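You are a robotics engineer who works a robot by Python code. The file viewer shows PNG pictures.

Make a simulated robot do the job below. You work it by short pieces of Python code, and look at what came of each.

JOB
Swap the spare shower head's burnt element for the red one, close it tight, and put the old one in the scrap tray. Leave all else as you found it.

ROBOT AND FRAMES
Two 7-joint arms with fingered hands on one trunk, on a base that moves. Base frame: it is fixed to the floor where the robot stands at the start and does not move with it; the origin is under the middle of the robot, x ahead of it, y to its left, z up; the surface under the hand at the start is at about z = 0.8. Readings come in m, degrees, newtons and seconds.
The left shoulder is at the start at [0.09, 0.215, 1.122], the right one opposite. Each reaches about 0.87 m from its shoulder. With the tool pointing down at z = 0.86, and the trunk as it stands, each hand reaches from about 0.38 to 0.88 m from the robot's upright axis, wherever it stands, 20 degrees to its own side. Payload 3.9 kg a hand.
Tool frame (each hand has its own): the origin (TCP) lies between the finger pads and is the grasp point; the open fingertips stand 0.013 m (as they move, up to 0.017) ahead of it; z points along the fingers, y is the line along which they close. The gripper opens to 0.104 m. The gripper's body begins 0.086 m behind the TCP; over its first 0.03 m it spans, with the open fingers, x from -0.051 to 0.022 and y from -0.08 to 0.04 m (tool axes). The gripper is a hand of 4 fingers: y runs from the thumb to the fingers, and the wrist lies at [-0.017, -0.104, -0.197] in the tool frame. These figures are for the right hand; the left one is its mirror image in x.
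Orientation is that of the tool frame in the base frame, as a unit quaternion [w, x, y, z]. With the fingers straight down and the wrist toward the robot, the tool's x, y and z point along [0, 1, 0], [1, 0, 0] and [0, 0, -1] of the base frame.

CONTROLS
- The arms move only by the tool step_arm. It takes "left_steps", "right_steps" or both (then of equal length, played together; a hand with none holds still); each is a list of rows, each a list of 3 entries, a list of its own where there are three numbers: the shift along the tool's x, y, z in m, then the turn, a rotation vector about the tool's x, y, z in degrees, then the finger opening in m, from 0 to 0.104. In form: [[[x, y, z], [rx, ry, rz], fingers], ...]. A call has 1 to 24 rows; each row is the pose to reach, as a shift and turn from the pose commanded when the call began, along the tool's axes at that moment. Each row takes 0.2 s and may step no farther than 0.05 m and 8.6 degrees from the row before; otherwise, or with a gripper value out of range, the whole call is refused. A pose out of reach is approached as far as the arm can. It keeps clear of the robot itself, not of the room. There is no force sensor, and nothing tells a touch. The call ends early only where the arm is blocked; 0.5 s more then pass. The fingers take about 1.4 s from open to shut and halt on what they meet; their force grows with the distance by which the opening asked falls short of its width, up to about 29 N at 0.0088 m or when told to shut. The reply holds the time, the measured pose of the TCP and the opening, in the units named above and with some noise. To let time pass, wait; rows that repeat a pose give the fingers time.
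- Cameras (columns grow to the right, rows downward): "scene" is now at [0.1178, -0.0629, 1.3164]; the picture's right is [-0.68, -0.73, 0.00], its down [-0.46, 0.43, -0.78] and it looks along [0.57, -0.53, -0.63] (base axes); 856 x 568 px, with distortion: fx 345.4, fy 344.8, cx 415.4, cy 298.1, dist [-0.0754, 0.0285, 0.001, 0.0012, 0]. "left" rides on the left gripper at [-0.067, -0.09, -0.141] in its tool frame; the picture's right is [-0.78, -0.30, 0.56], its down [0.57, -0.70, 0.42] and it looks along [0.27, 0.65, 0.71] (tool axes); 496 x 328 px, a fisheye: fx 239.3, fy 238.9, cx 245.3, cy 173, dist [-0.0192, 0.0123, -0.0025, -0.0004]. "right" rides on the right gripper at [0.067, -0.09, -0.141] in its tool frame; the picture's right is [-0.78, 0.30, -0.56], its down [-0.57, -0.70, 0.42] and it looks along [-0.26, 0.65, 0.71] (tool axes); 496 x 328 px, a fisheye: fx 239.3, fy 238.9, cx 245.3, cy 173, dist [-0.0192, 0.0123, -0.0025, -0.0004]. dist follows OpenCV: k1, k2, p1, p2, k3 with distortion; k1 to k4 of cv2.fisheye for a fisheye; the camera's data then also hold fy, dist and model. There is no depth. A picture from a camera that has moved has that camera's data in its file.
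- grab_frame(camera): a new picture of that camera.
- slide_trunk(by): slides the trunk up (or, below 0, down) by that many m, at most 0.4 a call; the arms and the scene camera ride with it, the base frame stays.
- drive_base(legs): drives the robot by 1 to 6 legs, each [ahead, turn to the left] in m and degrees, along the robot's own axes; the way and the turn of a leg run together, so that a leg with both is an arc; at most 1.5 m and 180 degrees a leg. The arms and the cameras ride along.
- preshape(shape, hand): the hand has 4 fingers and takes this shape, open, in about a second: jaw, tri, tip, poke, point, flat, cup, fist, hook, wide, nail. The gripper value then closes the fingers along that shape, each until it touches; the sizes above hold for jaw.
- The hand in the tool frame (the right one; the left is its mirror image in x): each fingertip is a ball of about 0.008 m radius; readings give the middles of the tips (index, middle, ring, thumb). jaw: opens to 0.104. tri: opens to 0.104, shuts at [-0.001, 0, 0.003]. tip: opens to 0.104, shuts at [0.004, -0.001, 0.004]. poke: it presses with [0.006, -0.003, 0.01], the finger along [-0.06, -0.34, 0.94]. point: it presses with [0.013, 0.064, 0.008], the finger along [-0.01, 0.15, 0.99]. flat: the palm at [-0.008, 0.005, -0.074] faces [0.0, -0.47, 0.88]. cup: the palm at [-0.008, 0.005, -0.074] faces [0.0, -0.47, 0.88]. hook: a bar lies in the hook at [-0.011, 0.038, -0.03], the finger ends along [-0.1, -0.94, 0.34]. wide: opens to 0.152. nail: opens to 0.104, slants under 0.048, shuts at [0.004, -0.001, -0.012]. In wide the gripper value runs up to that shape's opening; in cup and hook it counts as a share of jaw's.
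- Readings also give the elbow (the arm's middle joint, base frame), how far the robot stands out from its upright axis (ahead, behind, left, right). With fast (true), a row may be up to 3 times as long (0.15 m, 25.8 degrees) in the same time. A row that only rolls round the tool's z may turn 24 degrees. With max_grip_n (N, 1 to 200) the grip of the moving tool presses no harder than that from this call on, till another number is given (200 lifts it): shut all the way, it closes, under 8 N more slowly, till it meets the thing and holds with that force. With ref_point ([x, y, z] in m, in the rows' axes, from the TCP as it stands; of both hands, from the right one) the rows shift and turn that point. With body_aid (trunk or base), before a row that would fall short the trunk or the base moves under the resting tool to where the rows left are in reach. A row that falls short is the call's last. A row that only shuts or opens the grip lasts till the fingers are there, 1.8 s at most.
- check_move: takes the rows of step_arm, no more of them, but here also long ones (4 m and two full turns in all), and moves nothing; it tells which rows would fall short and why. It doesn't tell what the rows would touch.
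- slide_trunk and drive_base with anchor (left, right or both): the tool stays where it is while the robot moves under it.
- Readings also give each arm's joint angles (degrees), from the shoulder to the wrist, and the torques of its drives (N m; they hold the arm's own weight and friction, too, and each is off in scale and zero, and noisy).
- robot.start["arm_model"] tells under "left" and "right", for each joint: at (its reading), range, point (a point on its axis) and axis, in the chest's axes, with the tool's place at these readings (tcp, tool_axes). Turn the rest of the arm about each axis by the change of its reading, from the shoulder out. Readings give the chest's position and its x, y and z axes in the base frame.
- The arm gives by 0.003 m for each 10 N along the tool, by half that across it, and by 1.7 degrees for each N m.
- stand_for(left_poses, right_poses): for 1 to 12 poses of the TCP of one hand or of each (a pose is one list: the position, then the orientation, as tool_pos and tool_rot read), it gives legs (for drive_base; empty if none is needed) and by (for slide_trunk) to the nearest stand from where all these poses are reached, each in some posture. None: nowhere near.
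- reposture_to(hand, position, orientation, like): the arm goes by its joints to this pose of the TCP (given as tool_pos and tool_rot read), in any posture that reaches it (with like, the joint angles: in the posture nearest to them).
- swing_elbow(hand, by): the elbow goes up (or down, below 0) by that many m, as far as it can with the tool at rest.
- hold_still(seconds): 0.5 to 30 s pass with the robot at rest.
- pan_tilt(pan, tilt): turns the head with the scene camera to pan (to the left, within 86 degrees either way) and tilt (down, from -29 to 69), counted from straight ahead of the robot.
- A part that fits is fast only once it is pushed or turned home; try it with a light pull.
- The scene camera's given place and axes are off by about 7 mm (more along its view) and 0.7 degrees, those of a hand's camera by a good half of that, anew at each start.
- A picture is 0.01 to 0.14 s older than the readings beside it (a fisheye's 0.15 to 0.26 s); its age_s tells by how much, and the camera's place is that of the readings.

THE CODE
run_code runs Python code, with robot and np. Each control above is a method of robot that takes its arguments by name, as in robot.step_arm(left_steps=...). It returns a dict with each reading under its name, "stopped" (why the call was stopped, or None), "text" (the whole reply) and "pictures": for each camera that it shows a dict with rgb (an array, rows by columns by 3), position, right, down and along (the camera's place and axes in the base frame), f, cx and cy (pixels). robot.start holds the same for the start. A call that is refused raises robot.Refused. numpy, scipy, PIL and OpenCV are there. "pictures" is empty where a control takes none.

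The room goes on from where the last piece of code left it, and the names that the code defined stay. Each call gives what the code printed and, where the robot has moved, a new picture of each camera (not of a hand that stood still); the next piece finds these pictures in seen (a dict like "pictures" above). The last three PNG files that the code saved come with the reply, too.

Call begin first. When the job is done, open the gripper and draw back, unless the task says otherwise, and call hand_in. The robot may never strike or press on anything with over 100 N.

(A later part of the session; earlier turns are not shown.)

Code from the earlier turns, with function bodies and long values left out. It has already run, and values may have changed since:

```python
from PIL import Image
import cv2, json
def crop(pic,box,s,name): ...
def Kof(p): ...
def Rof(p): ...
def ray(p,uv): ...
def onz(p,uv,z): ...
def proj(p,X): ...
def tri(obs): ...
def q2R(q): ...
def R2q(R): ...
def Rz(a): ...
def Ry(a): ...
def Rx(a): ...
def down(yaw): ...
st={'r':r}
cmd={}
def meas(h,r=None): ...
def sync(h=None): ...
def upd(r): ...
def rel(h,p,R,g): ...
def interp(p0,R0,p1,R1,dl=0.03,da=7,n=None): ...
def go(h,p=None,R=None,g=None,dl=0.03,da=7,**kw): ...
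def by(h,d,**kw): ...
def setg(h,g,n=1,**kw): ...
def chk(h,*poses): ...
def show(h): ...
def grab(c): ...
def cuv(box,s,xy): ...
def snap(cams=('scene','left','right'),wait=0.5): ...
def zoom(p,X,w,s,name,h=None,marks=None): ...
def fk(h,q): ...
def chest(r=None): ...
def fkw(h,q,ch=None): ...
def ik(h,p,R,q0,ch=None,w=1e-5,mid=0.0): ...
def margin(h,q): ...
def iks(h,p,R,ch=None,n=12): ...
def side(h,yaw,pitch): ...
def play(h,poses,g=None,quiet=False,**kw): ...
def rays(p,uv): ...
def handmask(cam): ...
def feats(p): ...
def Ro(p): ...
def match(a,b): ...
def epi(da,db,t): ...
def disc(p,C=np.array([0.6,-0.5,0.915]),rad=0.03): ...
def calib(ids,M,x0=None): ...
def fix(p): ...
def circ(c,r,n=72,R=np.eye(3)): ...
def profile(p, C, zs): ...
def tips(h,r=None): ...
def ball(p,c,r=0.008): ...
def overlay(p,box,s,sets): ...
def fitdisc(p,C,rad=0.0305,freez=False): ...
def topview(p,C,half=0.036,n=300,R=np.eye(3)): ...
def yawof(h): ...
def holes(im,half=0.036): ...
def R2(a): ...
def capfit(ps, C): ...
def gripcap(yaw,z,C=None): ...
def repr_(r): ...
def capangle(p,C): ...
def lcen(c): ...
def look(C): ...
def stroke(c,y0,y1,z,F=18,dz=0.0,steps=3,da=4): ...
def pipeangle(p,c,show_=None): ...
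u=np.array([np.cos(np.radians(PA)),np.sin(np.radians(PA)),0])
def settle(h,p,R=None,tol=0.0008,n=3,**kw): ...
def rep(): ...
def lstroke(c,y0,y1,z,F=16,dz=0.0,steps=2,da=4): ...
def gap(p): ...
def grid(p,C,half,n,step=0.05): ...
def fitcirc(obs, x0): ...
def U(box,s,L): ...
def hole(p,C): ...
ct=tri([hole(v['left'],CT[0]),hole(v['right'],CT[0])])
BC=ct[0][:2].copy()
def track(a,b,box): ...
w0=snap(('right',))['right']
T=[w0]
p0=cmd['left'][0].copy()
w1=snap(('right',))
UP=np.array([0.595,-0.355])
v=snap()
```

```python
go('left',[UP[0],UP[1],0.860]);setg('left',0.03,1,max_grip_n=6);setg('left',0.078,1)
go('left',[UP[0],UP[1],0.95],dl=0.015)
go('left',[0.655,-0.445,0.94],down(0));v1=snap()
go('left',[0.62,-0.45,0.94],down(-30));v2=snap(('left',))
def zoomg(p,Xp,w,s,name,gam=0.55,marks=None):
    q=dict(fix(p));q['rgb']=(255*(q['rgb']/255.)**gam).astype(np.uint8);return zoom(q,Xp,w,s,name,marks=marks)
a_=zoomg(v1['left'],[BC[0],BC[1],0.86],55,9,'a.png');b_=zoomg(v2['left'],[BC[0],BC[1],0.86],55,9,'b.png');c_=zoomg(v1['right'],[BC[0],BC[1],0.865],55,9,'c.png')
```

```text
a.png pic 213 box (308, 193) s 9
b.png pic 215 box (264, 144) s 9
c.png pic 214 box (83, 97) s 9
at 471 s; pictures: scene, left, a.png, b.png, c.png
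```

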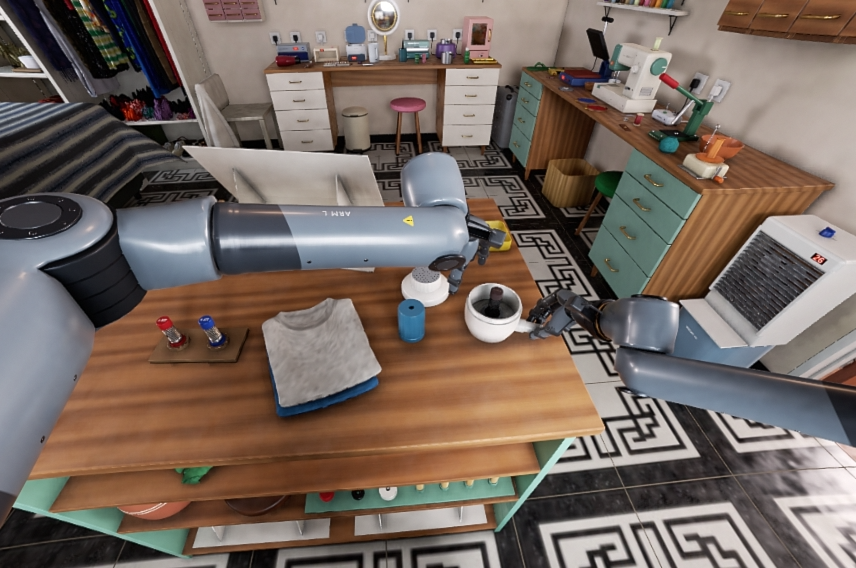

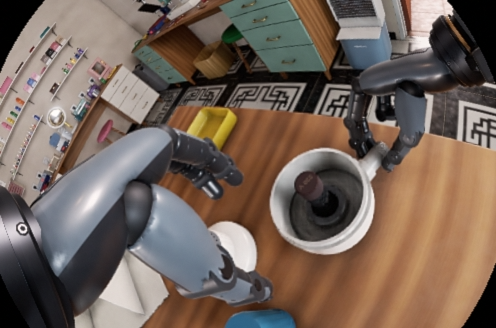

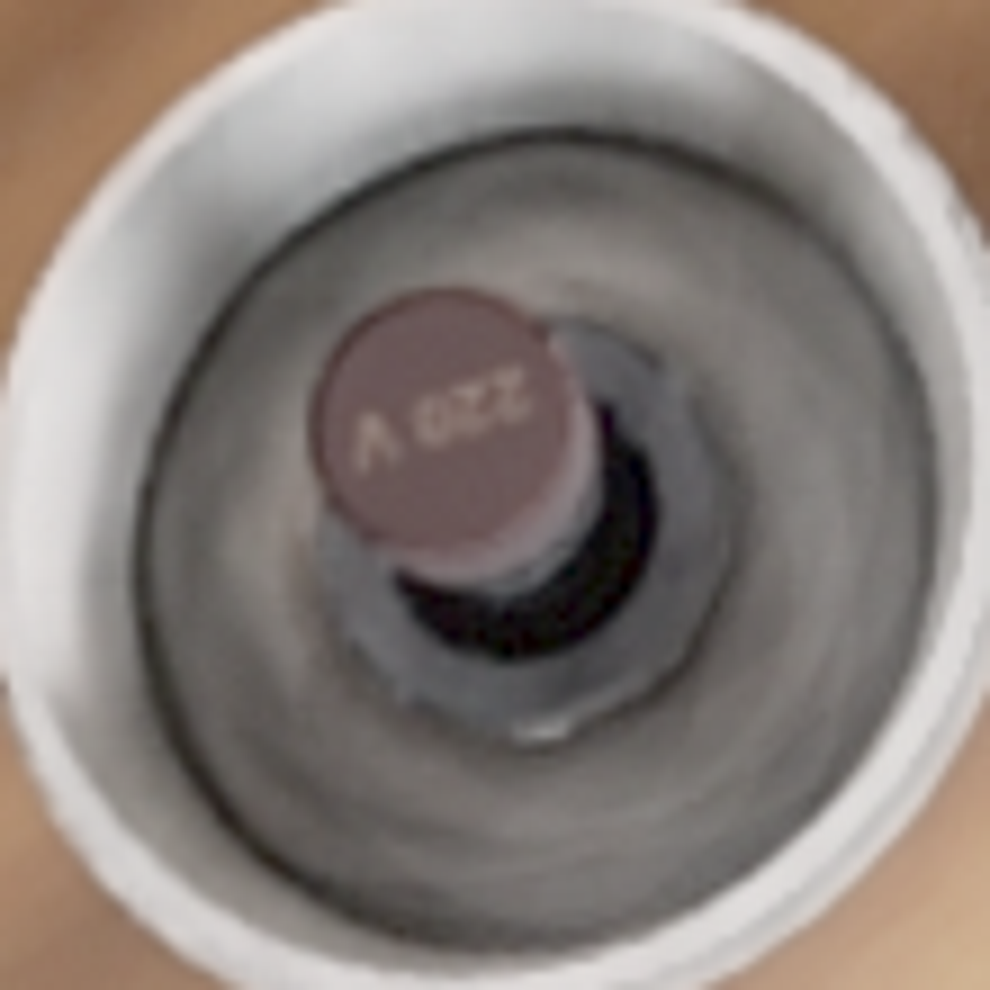

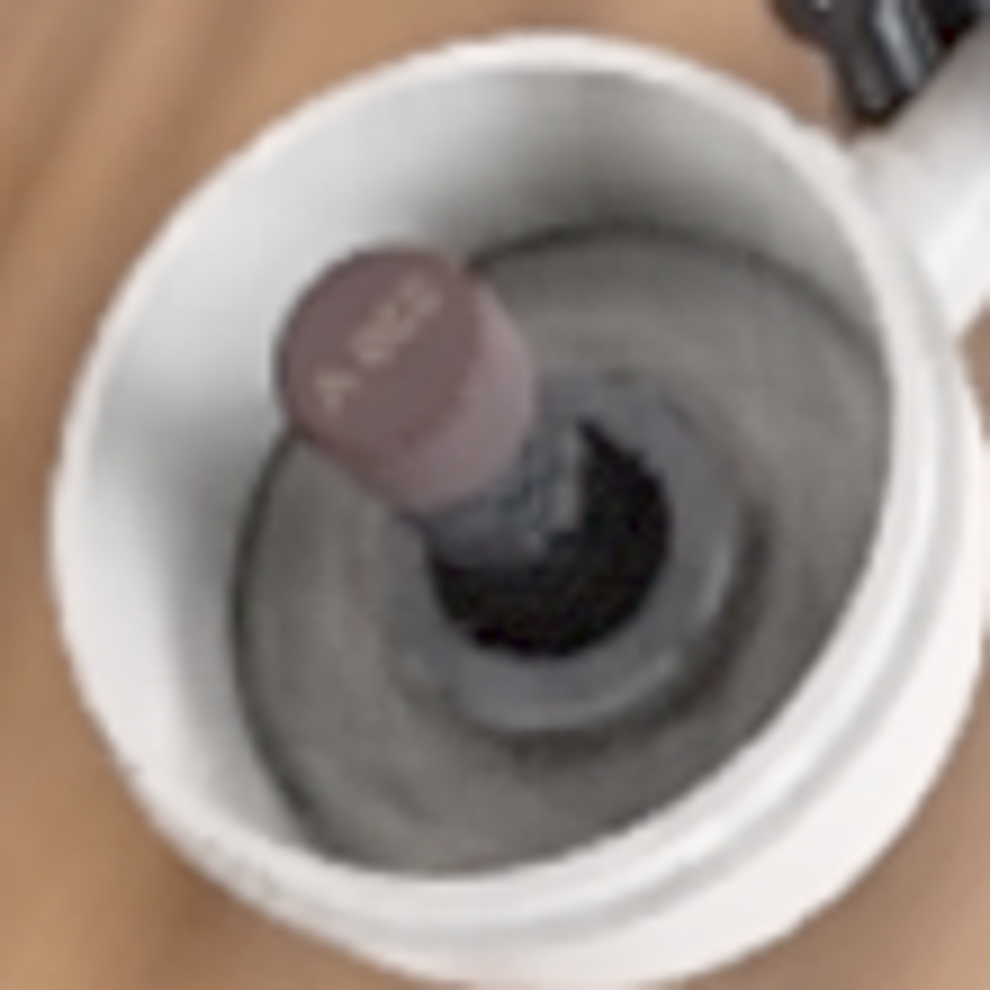

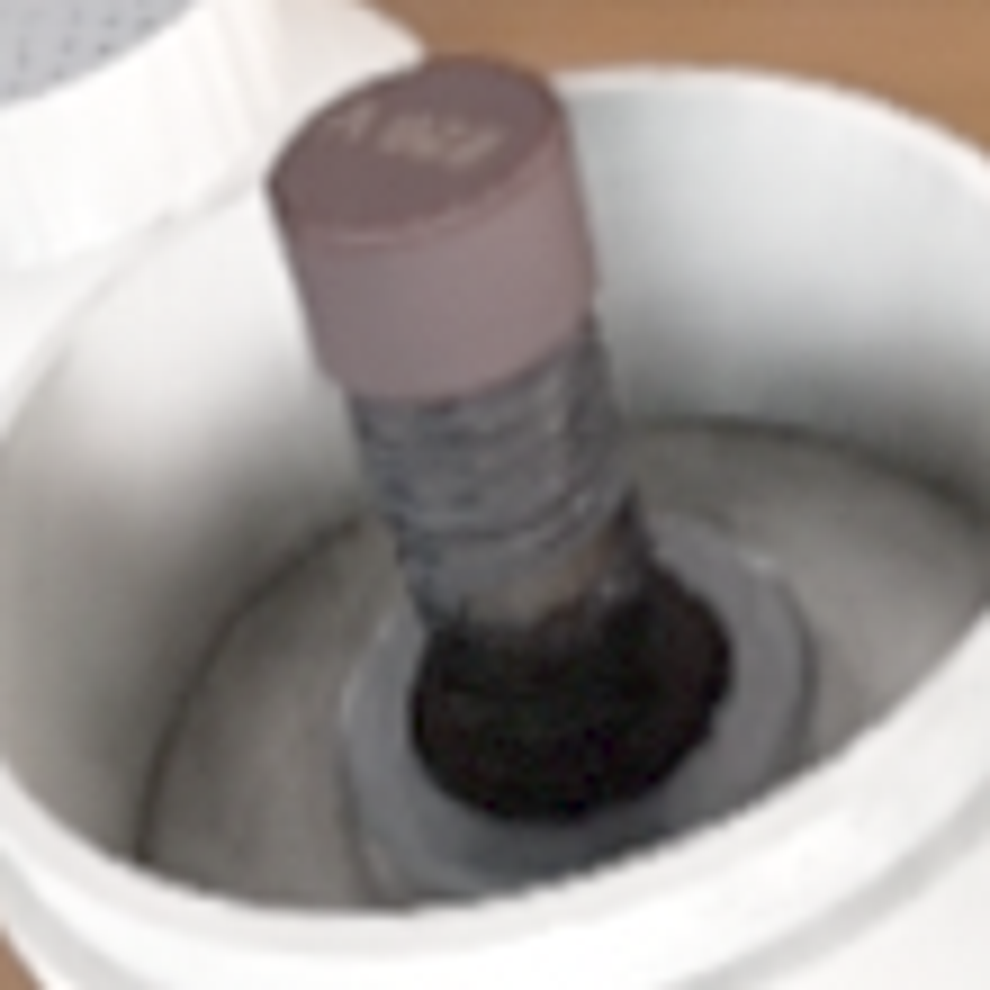

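```python
ET,res=tri([(fix(v1['left']),cuv(a_,9,(442,422))),(fix(v2['left']),cuv(b_,9,(380,345))),(fix(v1['right']),cuv(c_,9,(415,147)))]);print(ET,res)
print('knob',fitcirc([(v1['left'],U(a_,9,[(310,425),(450,288),(572,410),(440,555)])),(v2['left'],U(b_,9,[(277,370),(400,245),(485,335),(365,448)])),(v1['right'],U(c_,9,[(270,190),(465,55),(560,110),(360,238)]))],[*ET,0.011]))
print('socket outer',fitcirc([(v1['left'],U(a_,9,[(322,560),(565,318),(732,510),(520,740)])),(v2['left'],U(b_,9,[(385,590),(620,372),(738,520),(530,722)])),(v1['right'],U(c_,9,[(340,730),(690,512),(808,650)]))],[0.611,-0.509,0.84,0.022]))
print('foot',fitcirc([(v1['left'],U(a_,9,[(400,590),(510,660),(658,510),(610,410)])),(v2['left'],U(b_,9,[(430,580),(540,657),(668,520),(600,425)])),(v1['right'],U(c_,9,[(412,720),(560,820),(732,660),(660,565)]))],[0.611,-0.509,0.84,0.014]))
p1=onz(fix(v1['left']),cuv(a_,9,(520,395)),ET[2]);p2=onz(fix(v1['left']),cuv(a_,9,(370,445)),ET[2]);d=p2-p1;print('label reads toward',np.degrees(np.arctan2(d[1],d[0])))
```

```text
[ 0.6124 -0.51    0.9002] [0.0006, 0.0006, 0.0002]
knob (array([ 0.6124, -0.51  ,  0.9005,  0.0109]), 0.36)
socket outer (array([ 0.6114, -0.5104,  0.8439,  0.0221]), 0.43)
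foot (array([ 0.6124, -0.5102,  0.843 ,  0.0149]), 0.37)
label reads toward 74.53047190444184
at 471 s; pictures: none, as the robot has not moved
```

```python
BC=ET[:2].copy()
go('left',[BC[0],BC[1],0.94],down(-88),g=0.05,da=8)
print(settle('left',[BC[0],BC[1],0.896],dl=0.012))
setg('left',0.012,1,max_grip_n=6);setg('left',0.012,1);print(st['r']['left_fingertips']);setg('left',0.006,2,max_grip_n=24);rep();print(st['r']['left_fingertips'])
v0=snap();EGRIP=meas('left')
zoomg(v0['right'],[BC[0],BC[1],0.875],60,8,'a.png',0.7);zoomg(v0['left'],[BC[0],BC[1],0.875],60,8,'b.png',0.7)
```

```text
[ 0.0007 -0.0003 -0.0001]
[[-0.0077, 0.0149, 0.0037], [0.0107, 0.0125, 0.0034], [0.0295, -0.0054, -0.0615], [0.0, -0.0189, 0.0035]]
L [ 0.6129 -0.5106  0.896 ] err [ 0.5 -0.6  0. ] yaw -88.2 [-0.2  0.1 -0.2] g 0.0118 [27.22, 5.12, 12.61, 2.31, -0.85, 0.49, 0.07] | R [ 0.3 -0.4 -0.4] [-0.   0.2 -0.2] 0.0157
[[-0.0081, 0.0135, 0.0042], [0.0107, 0.0118, 0.0031], [0.0295, -0.0053, -0.0633], [-0.0002, -0.0163, 0.0032]]
a.png pic 218 box (77, 82) s 8
b.png pic 217 box (191, 174) s 8
at 478 s; pictures: scene, left, a.png, b.png
```

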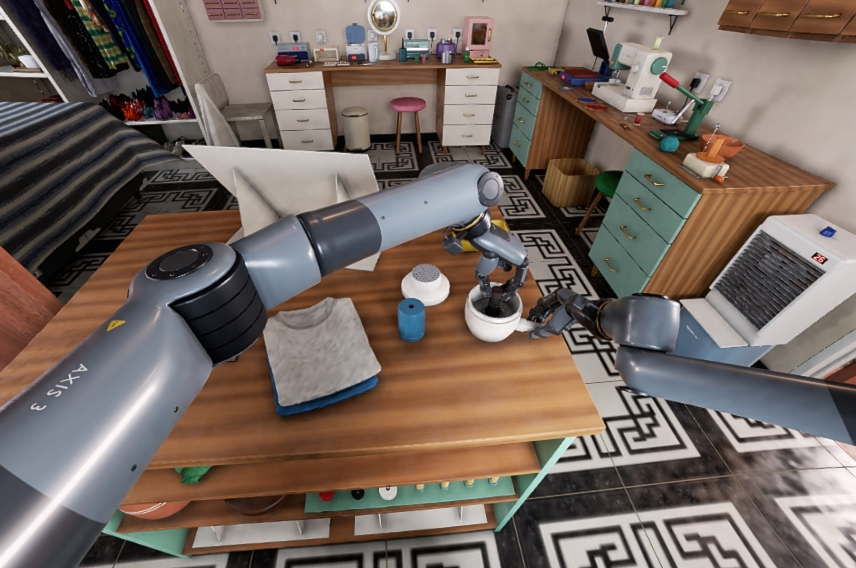

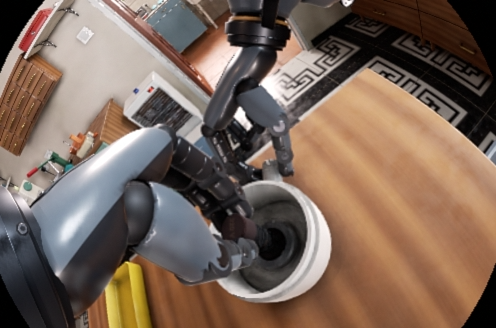

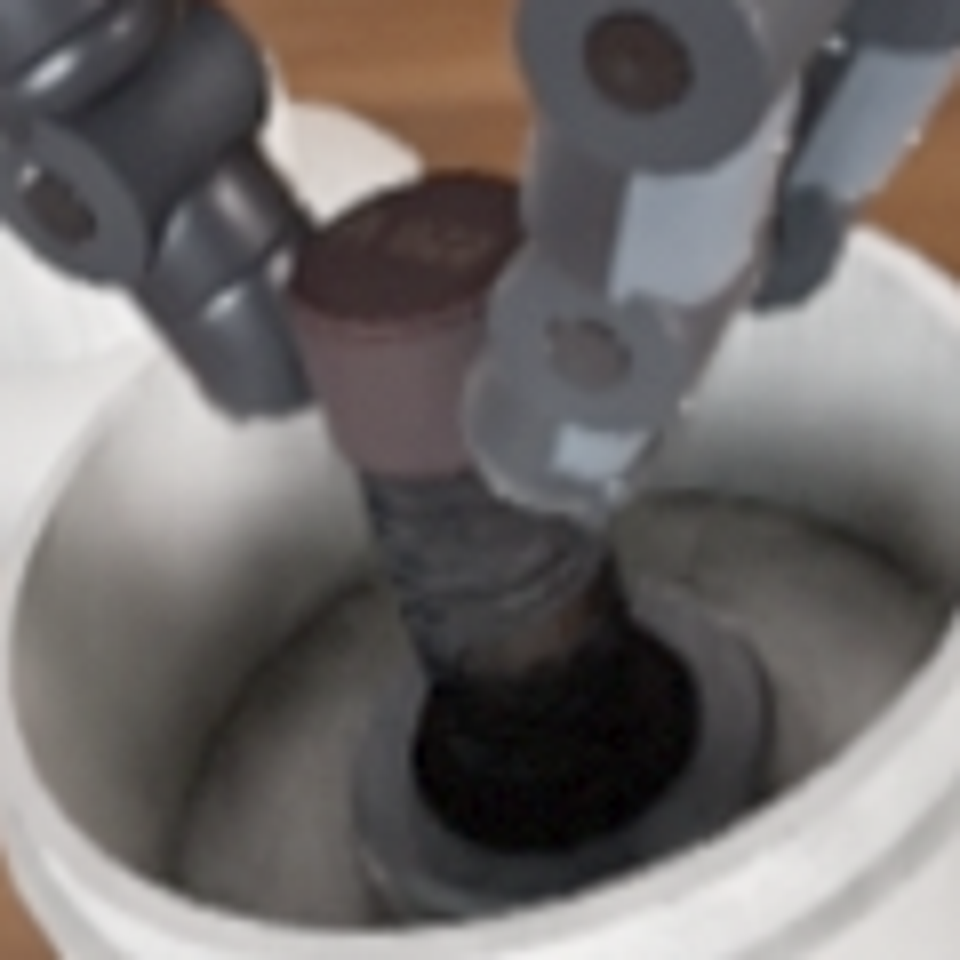

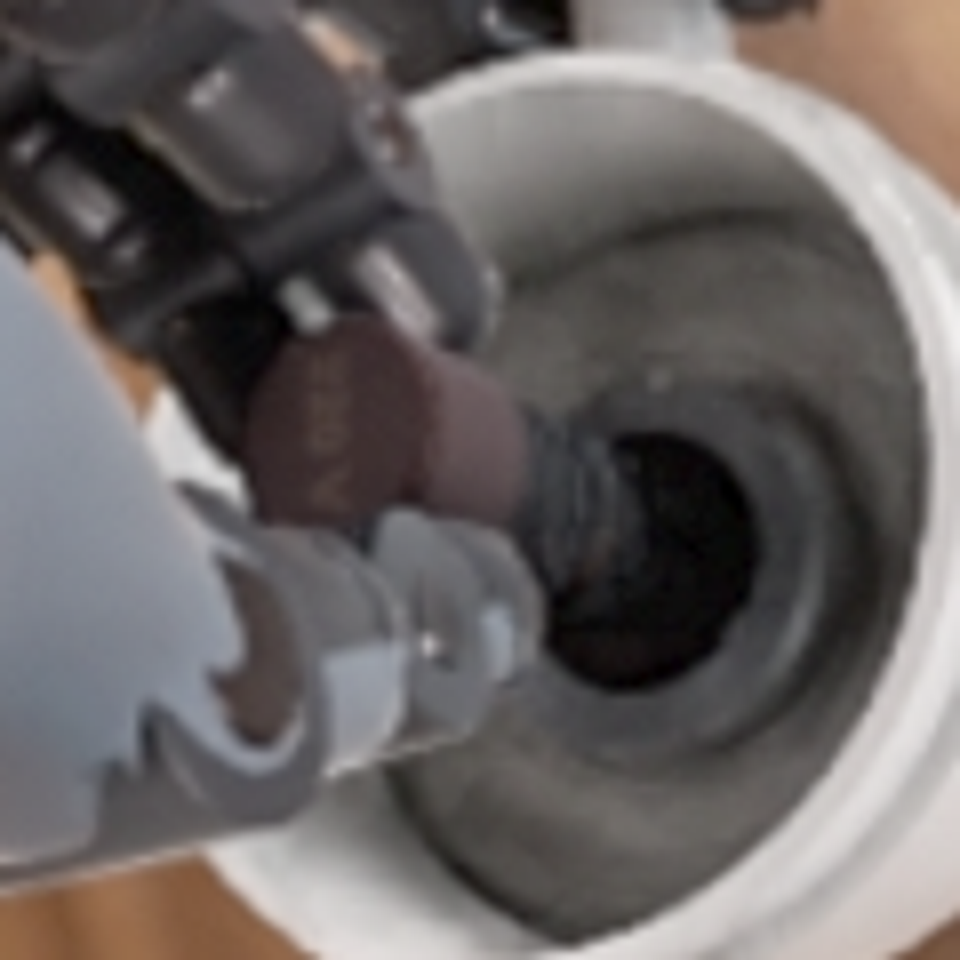

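```python
w0=v0['right'];T=[w0];p0=cmd['left'][0].copy()
for k in range(1,7):
    go('left',p0+np.array([0,0,0.002*k])-u*0.0005*k);rep();w=snap(('right',),0)['right'];T.append(w)
    dc,db=track(w0,w,(112,106,138,140)),track(w0,w,(80,175,150,220));print('  knob',dc,'rim',db,st['r']['right_joint torques'])
    if dc[1]-db[1]*1.5<-3.5 or db[1]<-6: break
Image.fromarray(np.hstack([overlay(w,(50,50,270,260),3,[]) for w in (T[0],T[-1])])).save('a.png')
```

```text
L [ 0.6138 -0.5105  0.896 ] err [ 1.3 -0.9 -2. ] yaw -88.2 [-0.2  0.1 -0.2] g 0.0117 [27.93, 6.51, 12.46, 2.19, -1.29, 0.53, 0.14] | R [0.2 0.6 1. ] [ 0.1 -0.2 -0.2] 0.0157
  knob [ 0.25 -0.5 ] rim [ 0. -1.] [9.36, 10.67, 7.5, 1.56, -0.69, 0.12, -0.13]
L [ 0.6153 -0.5078  0.8978] err [ 2.6  1.3 -2.2] yaw -88.2 [-0.2  0.1 -0.2] g 0.0118 [30.52, 7.12, 13.97, 1.72, -1.41, 0.43, 0.16] | R [0.5 1.1 1.1] [ 0.1 -0.2 -0.2] 0.0157
  knob [ 0.  -0.5] rim [-0.25 -1.  ] [8.62, 11.1, 6.71, 0.43, -0.57, -0.25, -0.25]
L [ 0.6133 -0.5081  0.8988] err [ 0.5  0.5 -3.2] yaw -88.2 [-0.2  0.2 -0.2] g 0.0118 [31.02, 7.8, 14.38, 1.82, -1.55, 0.44, 0.12] | R [0.6 1.2 0.3] [ 0.2 -0.3 -0.1] 0.0157
  knob [ 0.25 -1.5 ] rim [-0.5 -1.5] [7.26, 11.51, 6.35, -0.13, -0.57, -0.55, -0.23]
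L [ 0.6142 -0.5082  0.9027] err [ 1.3 -0.1 -1.3] yaw -88.2 [-0.2  0.2 -0.2] g 0.0118 [32.02, 8.41, 14.96, 1.81, -1.69, 0.38, 0.11] | R [0.3 1.6 1.7] [ 0.3 -0.1  0.2] 0.0157
  knob [ 0.   -1.75] rim [-0.75 -1.25] [6.89, 11.63, 5.56, -0.49, -0.37, -0.87, -0.31]
L [ 0.6143 -0.5061  0.9074] err [1.3 1.5 1.4] yaw -88.1 [-0.1  0.2 -0.1] g 0.0119 [27.61, 4.65, 12.55, 2.36, -0.85, 0.47, 0.14] | R [ 0.5  0.1 -0.5] [-0.1 -0.  -0.1] 0.0158
  knob [ -6.75 -15.  ] rim [-0.25  0.5 ] [10.58, 10.47, 8.28, 1.46, -0.78, 0.34, -0.08]
at 482 s; pictures: scene, left, a.png
```

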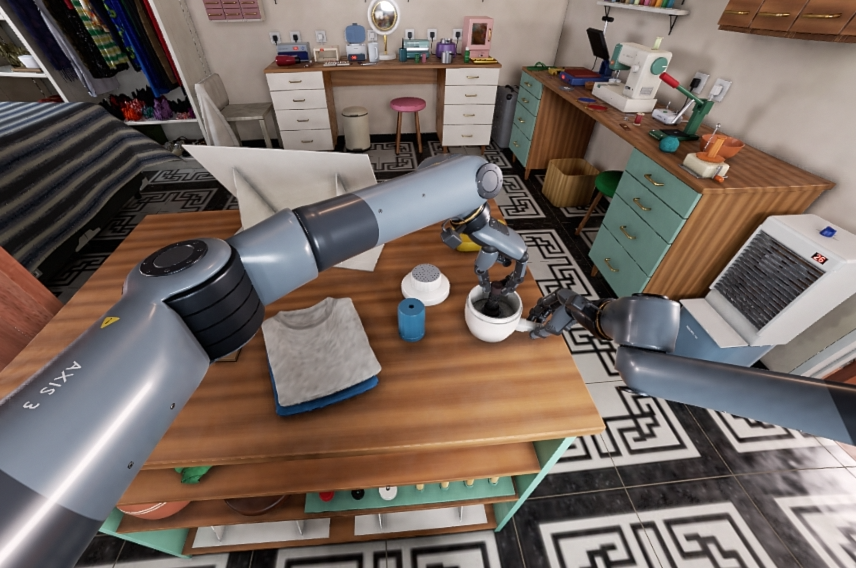

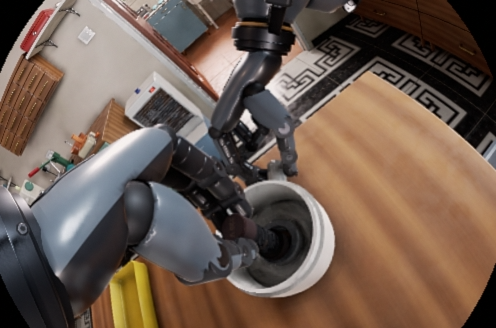

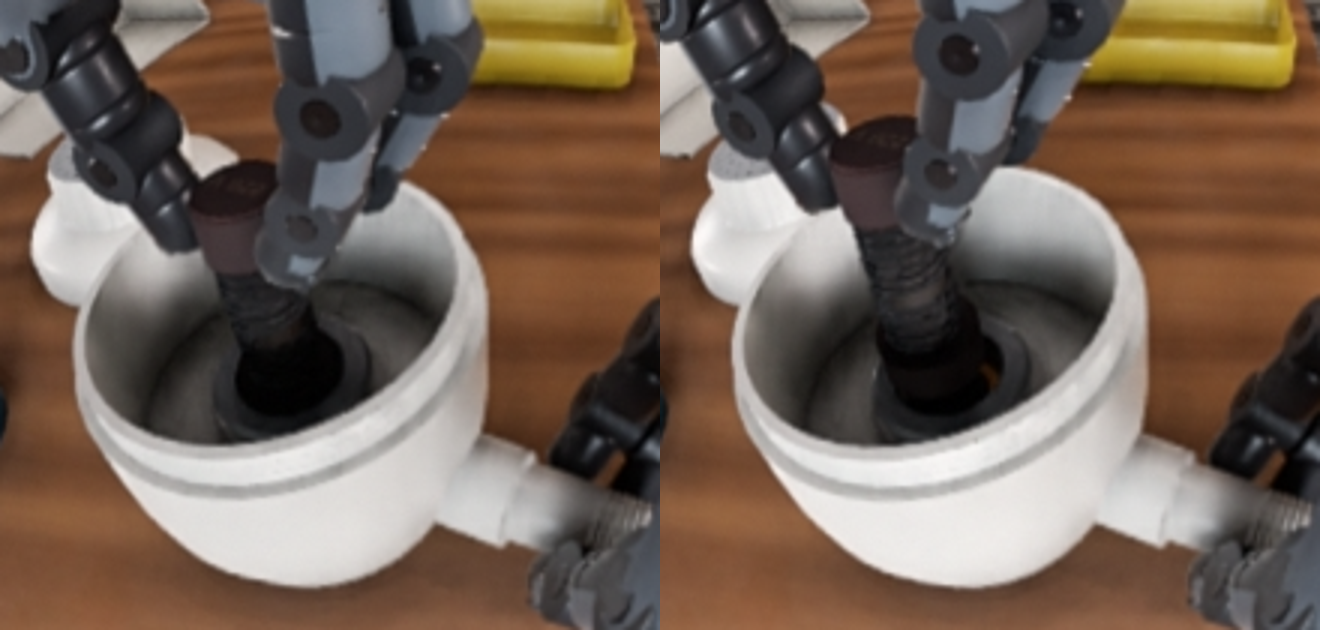

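```python
setg('left',0.006,1,max_grip_n=14)
go('left',[BC[0],BC[1]+0.001,0.93],dl=0.005);go('left',[BC[0],BC[1],0.975],dl=0.01);rep()
v=snap()
a_=zoomg(v['right'],[BC[0],BC[1],0.935],65,8,'a.png',0.6);b_=zoomg(v['right'],[BC[0],BC[1],0.843],40,12,'b.png',0.45);c_=zoomg(v['left'],[BC[0],BC[1],0.88],55,9,'c.png',0.5)
```

```text
L [ 0.6138 -0.5095  0.9737] err [ 1.4  0.5 -1.3] yaw -88.2 [-0.2  0.2 -0.2] g 0.0121 [27.59, 5.26, 12.88, 2.21, -0.7, 0.38, 0.05] | R [ 0.5  0.2 -0.4] [-0.1 -0.  -0.1] 0.0158
a.png pic 226 box (52, 0) s 8
b.png pic 226 box (105, 133) s 12
c.png pic 225 box (233, 194) s 9
at 486 s; pictures: scene, left, a.png, b.png, c.png
```

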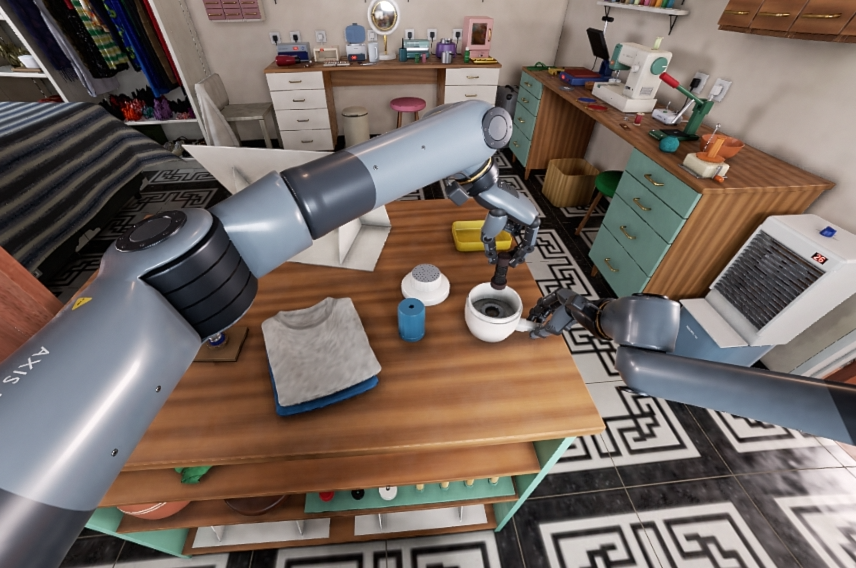

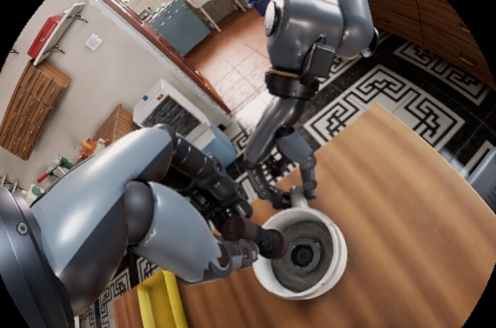

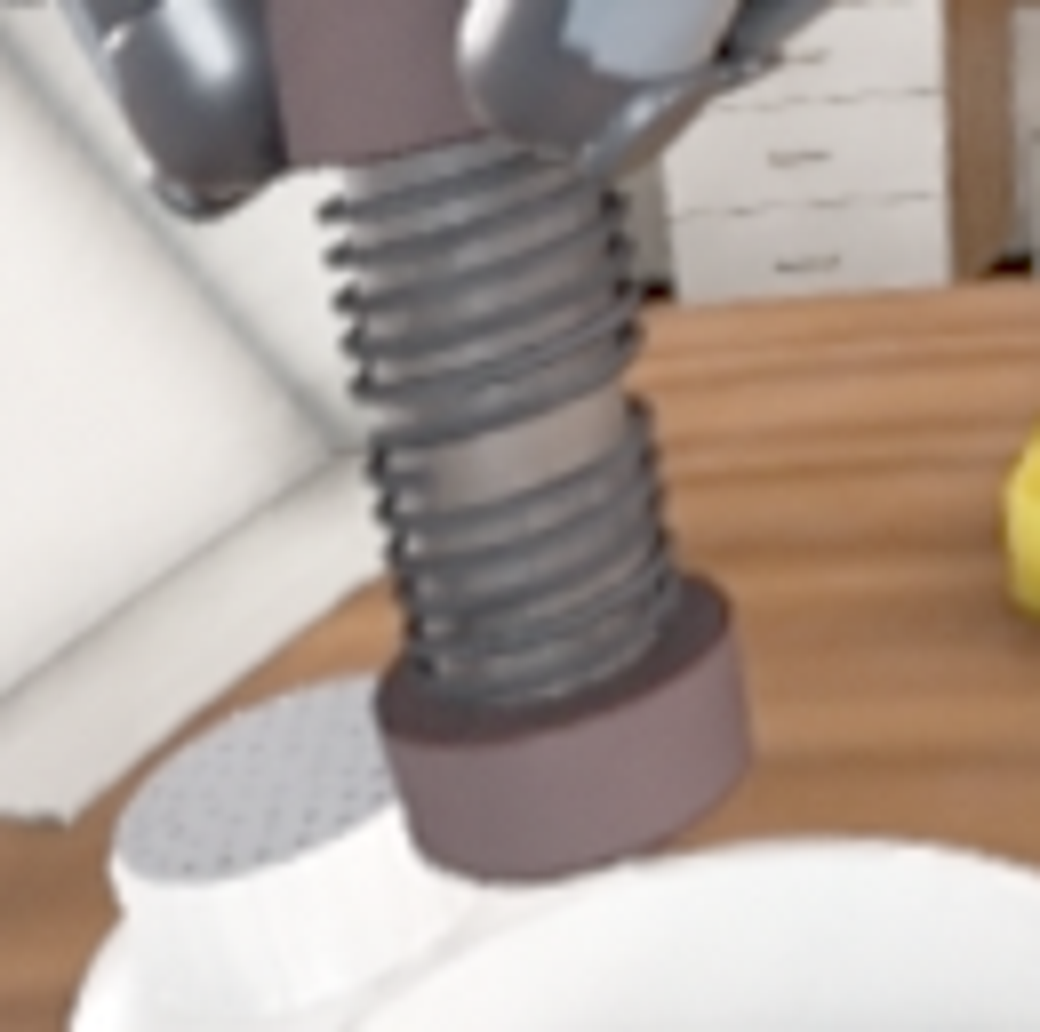

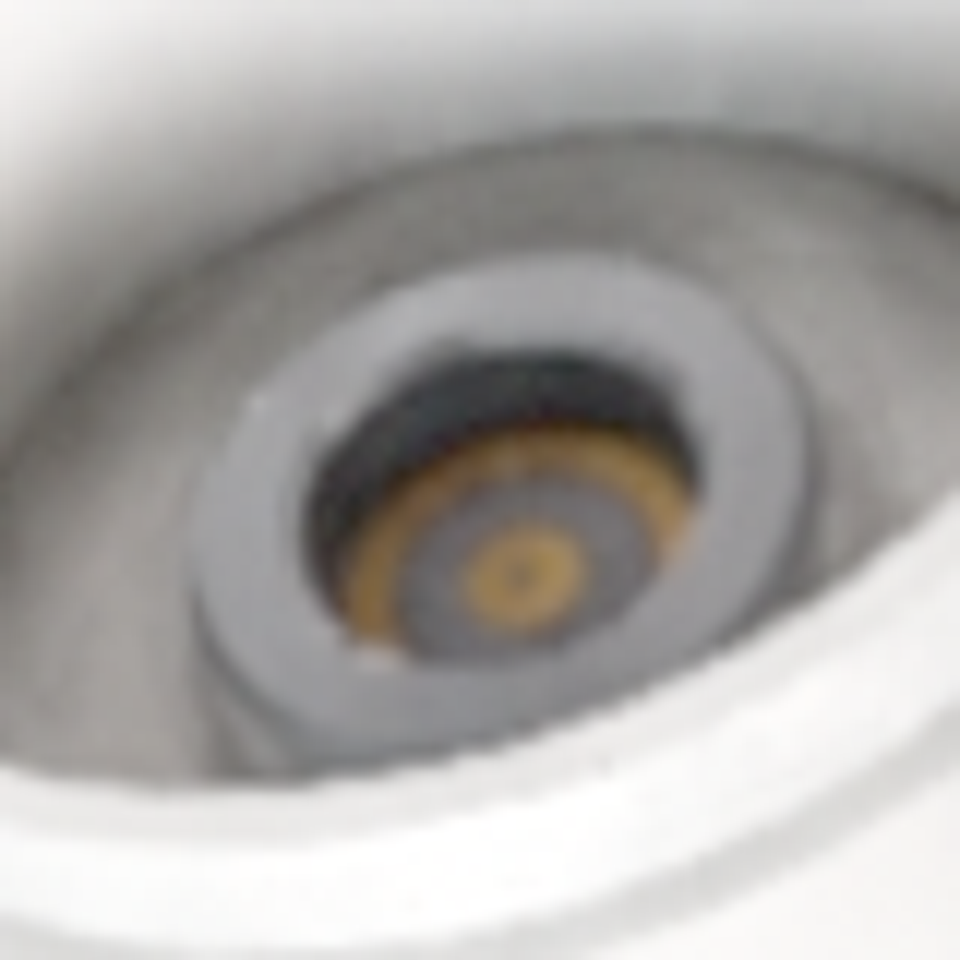

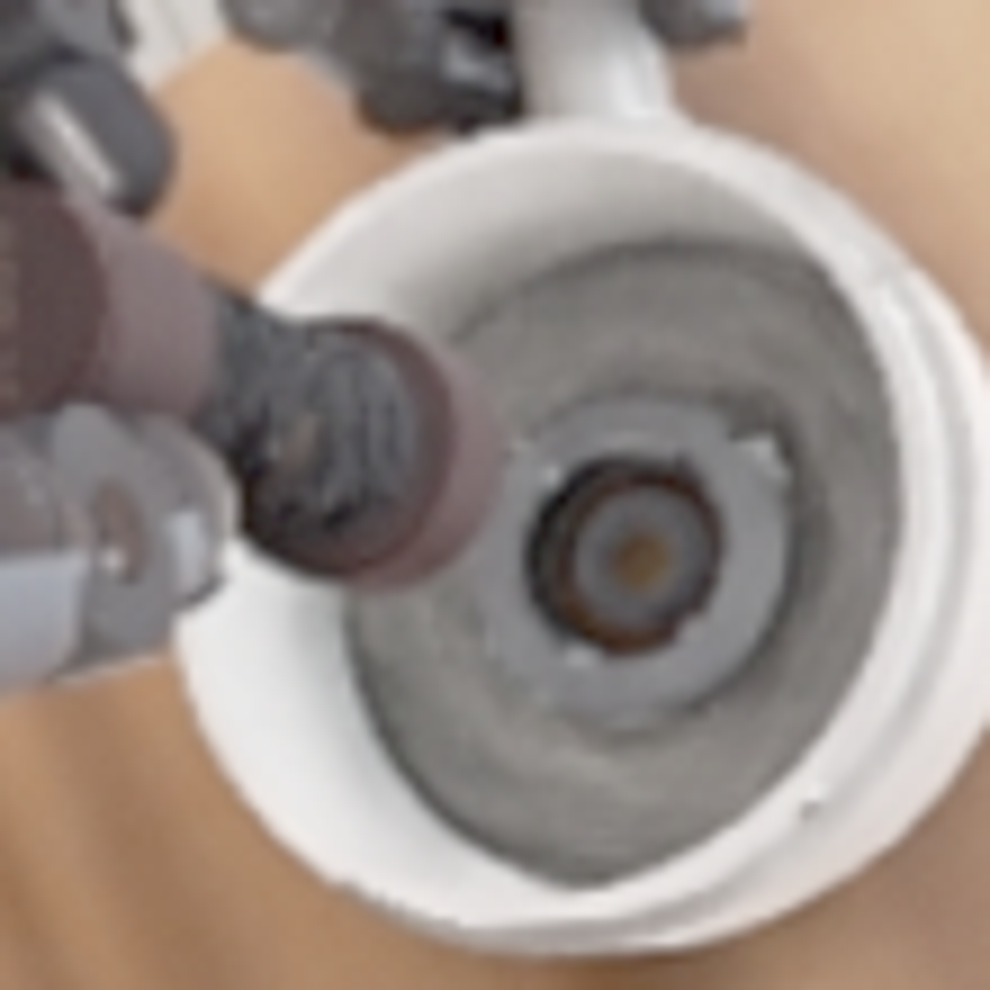

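```python
VOLD=v
SK=tri([(fix(v['right']),cuv(b_,12,(523,575))),(fix(v['left']),cuv(c_,9,(642,560)))]);print('socket floor centre',SK)
print('bore',fitcirc([(v['right'],U(b_,12,[(303,530),(520,350),(703,470),(450,662),(620,605)])),(v['left'],U(c_,9,[(527,555),(625,455),(722,545),(620,655)]))],[0.612,-0.51,0.843,0.015]))
OP=np.array([0.495,-0.425])
print(chk('left',([OP[0],OP[1],0.98],down(-50)),([OP[0],OP[1],0.86],down(-50))))
go('left',[OP[0],OP[1],0.98],down(-50),dl=0.02);go('left',[OP[0],OP[1],0.885],dl=0.02);rep()
v=snap();zoomg(v['scene'],[OP[0],OP[1],0.84],45,10,'a.png',0.8)
```

```text
socket floor centre (array([ 0.6124, -0.5102,  0.8337]), [0.0, 0.0])
bore (array([ 0.6126, -0.51  ,  0.8414,  0.0138]), 0.21)
every row is in reach
left fingertips at the last pose, as now bent (base frame): [[0.497, -0.44, 0.856], [0.511, -0.427, 0.856], [0.515, -0.401, 0.924], [0.484, -0.411, 0.857]]
L [ 0.4943 -0.4243  0.8863] err [-0.7  0.7  1.3] yaw -50.2 [-0.1 -0.1 -0.2] g 0.0125 [21.31, 4.38, 14.73, 1.93, -1.85, 0.49, 0.1] | R [ 0.4  0.2 -0.6] [-0.1 -0.  -0.1] 0.0158
a.png pic 227 box (406, 318) s 10
at 490 s; pictures: scene, left, a.png
```

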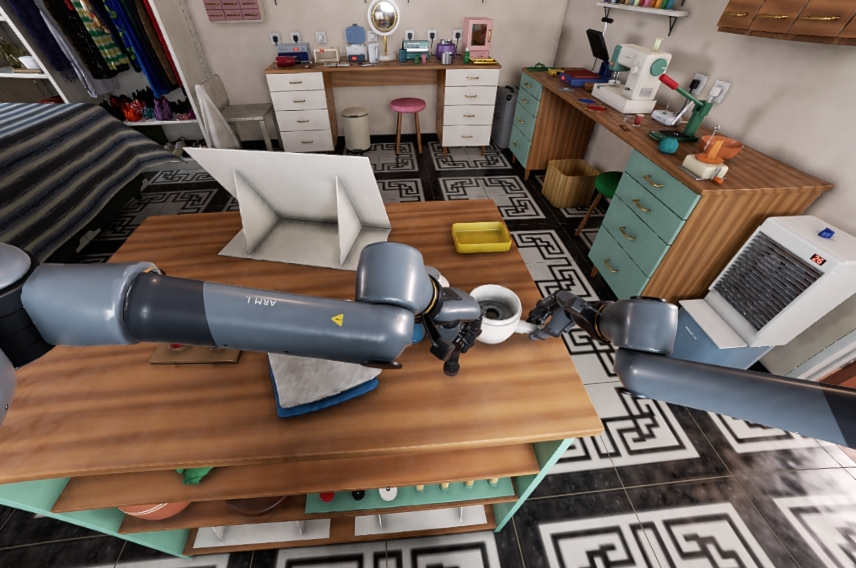

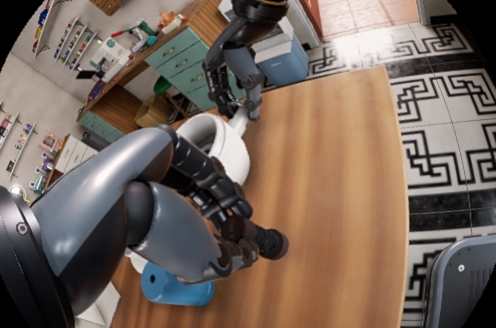

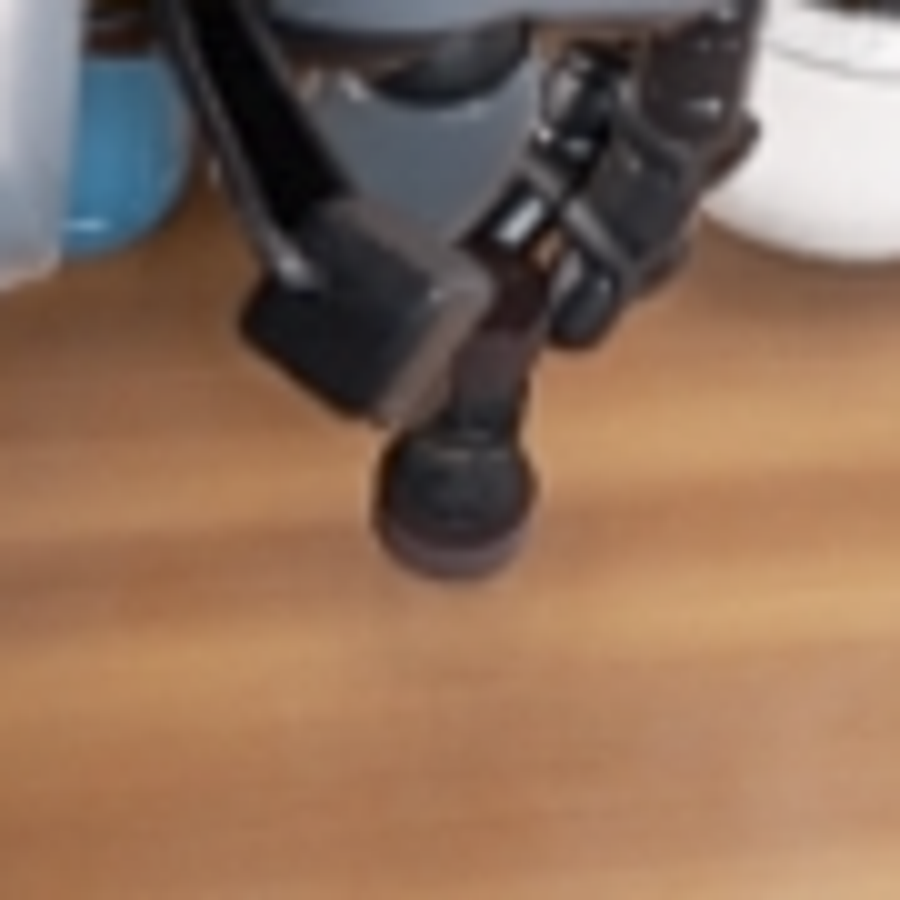

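```python
ft,e=fitcirc([(VOLD['right'],U((52,0),8,[(378,705),(480,742),(600,705),(730,620),(700,578)])),(VOLD['left'],U((233,194),9,[(350,318),(425,365),(450,440),(425,520),(335,578),(245,525)]))],[0.613,-0.51,0.92,0.0135]);print(ft,e)
fb,e=fitcirc([(VOLD['right'],U((52,0),8,[(430,860),(520,882),(640,855),(752,745)])),(VOLD['left'],U((233,194),9,[(470,378),(505,460),(470,545),(390,590)]))],[0.613,-0.51,0.91,0.0135]);print(fb,e)
p,R=meas('left',VOLD['left']['r']);print('foot top in tool',R.T@(ft[:3]-p),'bottom',R.T@(fb[:3]-p),st['r']['left_fingertips'])
```

```text
[ 0.6128 -0.5091  0.9242  0.0134] 0.59
[ 0.6132 -0.5093  0.9122  0.0138] 0.36
foot top in tool [-0.0009 -0.0009  0.0495] bottom [-0.0004 -0.0007  0.0615] [[-0.0082, 0.0126, 0.0037], [0.011, 0.0122, 0.004], [0.0297, -0.005, -0.0639], [0.0002, -0.0179, 0.0029]]
at 490 s; pictures: none, as the robot has not moved
```

```python
for zz in (0.868,0.863,0.8605,0.859):
    go('left',[OP[0],OP[1],zz],dl=0.005);rep()
go('left',[OP[0],OP[1],0.8598])
setg('left',0.006,2,max_grip_n=4);setg('left',0.03,1);setg('left',0.05,1);rep()
go('left',[OP[0],OP[1],0.96],dl=0.012)
v=snap();zoomg(v['left'],[OP[0],OP[1],0.84],45,10,'a.png',0.8)
for yaw in(-20,0,20,40):
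    print('red yaw',yaw);iks('left',[0.555,0.105,0.865],down(yaw),n=8)
print(st['r']['left_joint angles'])
```

```text
L [ 0.4944 -0.4247  0.8682] err [-0.6  0.3  0.2] yaw -50.2 [-0.1 -0.  -0.2] g 0.0125 [22.62, 3.44, 15.03, 2.04, -1.75, 0.39, 0.1] | R [ 0.5  0.2 -0.3] [-0.1 -0.2 -0.1] 0.0158
L [ 0.4932 -0.4246  0.8632] err [-1.8  0.4  0.2] yaw -50.2 [-0.1 -0.  -0.2] g 0.0125 [21.79, 3.62, 14.91, 2.1, -1.88, 0.47, 0.15] | R [ 0.6  0.2 -0.4] [-0.1 -0.  -0.1] 0.0158
L [ 0.4947 -0.4248  0.8624] err [-0.3  0.2  1.9] yaw -50.2 [-0.2 -0.1 -0.2] g 0.0127 [20.27, 4.32, 12.88, 1.99, -1.48, 0.2, 0.02] | R [ 0.3  0.3 -0.1] [-0.1 -0.2 -0.1] 0.0158
L [ 0.4946 -0.4248  0.862 ] err [-0.4  0.2  3. ] yaw -50.2 [-0.3 -0.2 -0.2] g 0.0131 [18.46, 4.45, 10.68, 1.96, -0.99, -0.07, -0.01] | R [ 0.1  0.2 -0.1] [-0.  -0.2 -0.2] 0.0158
L [ 0.4956 -0.4247  0.8607] err [0.6 0.3 0.9] yaw -50.2 [-0.1 -0.1 -0.2] g 0.0473 [21.41, 3.84, 14.3, 2.25, -1.77, 0.39, 0.1] | R [ 0.4  0.1 -0.2] [-0.1 -0.2 -0.1] 0.0158
a.png pic 231 box (252, 207) s 10
red yaw -20
[ 19.  71. -14.  97.  80. -60. -11.] margin 47 elbow [0.1115 0.1296 1.0392]
[ 65.  92. -89.  80. -44.  35. 132.] margin 40 elbow [0.1367 0.1347 1.1691]
[ 92.   1. 111.  79. -51. -86. -92.] margin 24 elbow [ 0.3643 -0.1663  1.1256]
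[ 93.  -0. 123.  97. 130.  87.  68.] margin 23 elbow [ 0.3632 -0.1756  1.1207]
red yaw 0
[ 14.  68. -12. 104.  60. -61.  17.] margin 40 elbow [0.101  0.1242 1.0186]
[ 40.  93. -54. 107.  73. -38.  29.] margin 37 elbow [0.1087 0.1421 1.1456]
[ 40.  -1.  42.  96.  -1. -96. -36.] margin 19 elbow [ 0.2635 -0.1299  0.9116]
[ 95.  -7. 125. 104. 135.  76.  82.] margin 16 elbow [ 0.3576 -0.2116  1.1217]
[  94.   92. -123.   87.  -58.   23.  167.] margin 5 elbow [0.1431 0.124  1.2138]
red yaw 20
[ 17.  73. -21. 108.  47. -64.  48.] margin 36 elbow [0.1033 0.1311 1.0398]
[  73.   93.  -89.   91.  -99.   39. -143.] margin 29 elbow [0.1363 0.1318 1.1879]
[  50.   91.  -61.   90. -104.   45. -145.] margin 27 elbow [0.126  0.1385 1.1552]
[ 29.   5.  25. 100.  -2. -91.  -6.] margin 24 elbow [ 0.2191 -0.1005  0.8813]
[ 74. -19.  99. 108. 146.  76. 115.] margin 4 elbow [ 0.3245 -0.2391  1.0204]
red yaw 40
[  74.   90.  -86.   93. -114.   54. -114.] margin 50 elbow [0.154  0.1276 1.1855]
[ 23.  73. -30. 108.  39. -74.  72.] margin 36 elbow [0.1226 0.1301 1.0483]
[ 26.   8.  17.  99. -12. -91.  19.] margin 24 elbow [ 0.2072 -0.0897  0.8763]
[ 46. -17.  63. 108. 149.  81. 155.] margin 6 elbow [ 0.268  -0.2045  0.9236]
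[91.0, 48.2, -81.5, 121.6, 69.4, -51.0, 45.3]
at 499 s; pictures: scene, left, a.png
```

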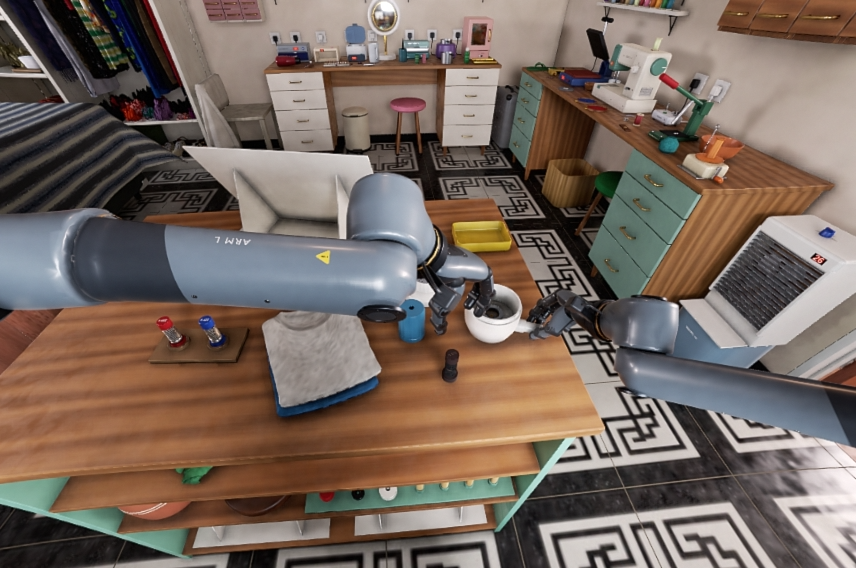

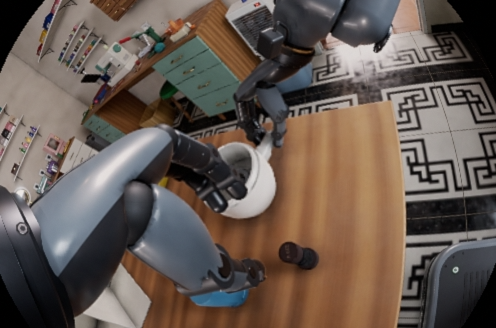

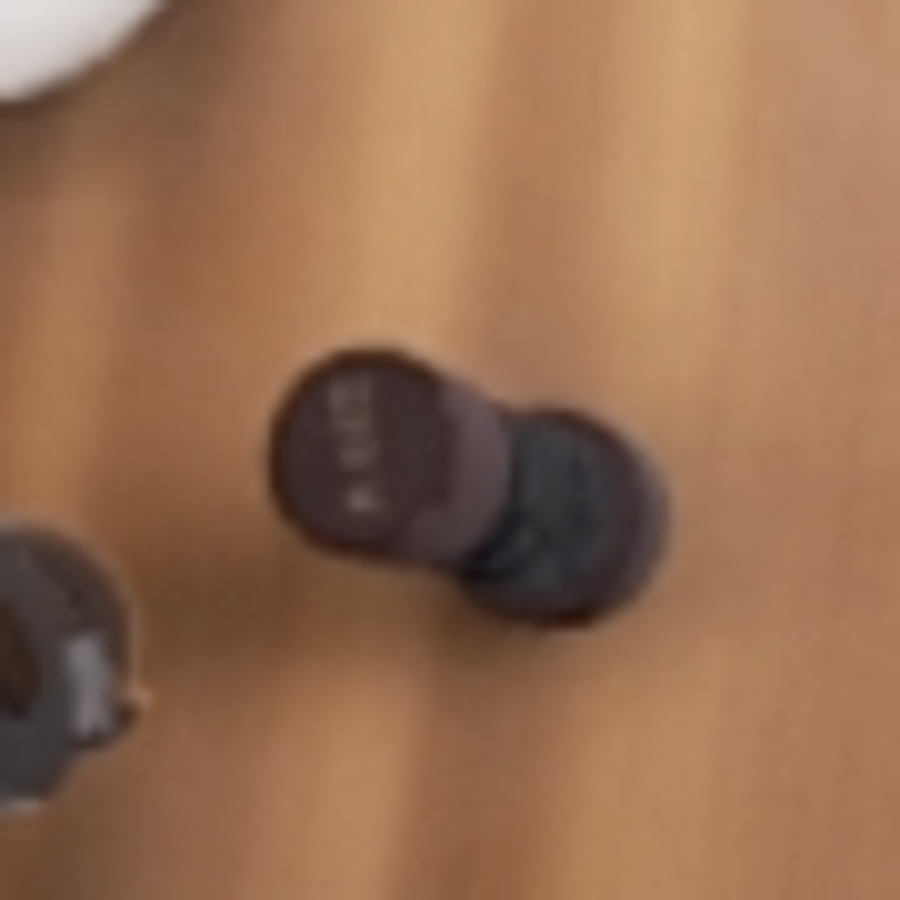

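```python
go('left',[0.52,-0.38,1.0],down(-40))
print(chk('left',([0.54,-0.15,1.0],down(-20)),([0.54,0.13,0.97],down(0)),([0.555,0.10,0.87],down(0))))
go('left',[0.54,-0.15,1.0],down(-20));show('left')
go('left',[0.53,0.15,0.95],down(-5));show('left')
upd(robot.pan_tilt(pan=25,tilt=48));v1=snap(('scene','left'))
go('left',[0.60,0.16,0.93],down(0));show('left');v2=snap(('scene','left'))
RG=np.array([0.555,0.10,0.85])
a_=zoomg(v1['left'],RG,45,10,'a.png',0.9);b_=zoomg(v2['left'],RG,45,10,'b.png',0.9);c_=zoomg(v2['scene'],RG,40,11,'c.png',0.9)
```

```text
every row is in reach
left fingertips at the last pose, as now bent (base frame): [[0.588, 0.091, 0.866], [0.588, 0.112, 0.866], [0.548, 0.131, 0.924], [0.521, 0.101, 0.867]]
left pos [ 0.538  -0.1471  0.9964] err(mm) [-2.   2.9 -3.6] rot err [-0.1  0.2 -0.2] grip 0.0474 q [85.2, 88.0, -79.2, 128.9, 78.3, -50.7, 41.0] elb [0.1686, 0.1199, 1.2147]
left pos [0.5328 0.1494 0.9494] err(mm) [ 2.8 -0.6 -0.6] rot err [-0.1  0.1 -0.2] grip 0.0474 q [71.0, 103.8, -79.7, 104.4, 100.9, -40.0, 4.5] elb [0.0835, 0.1345, 1.2112]
left pos [0.5998 0.1571 0.9268] err(mm) [-0.2 -2.9 -3.2] rot err [-0.1 -0.1 -0. ] grip 0.0474 q [74.9, 90.1, -84.5, 90.0, 95.7, -39.8, 11.0] elb [0.1522, 0.1286, 1.1902]
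a.png pic 234 box (270, 161) s 10
b.png pic 236 box (308, 211) s 10
c.png pic 235 box (306, 210) s 11
at 509 s; pictures: scene, left, a.png, b.png, c.png
```

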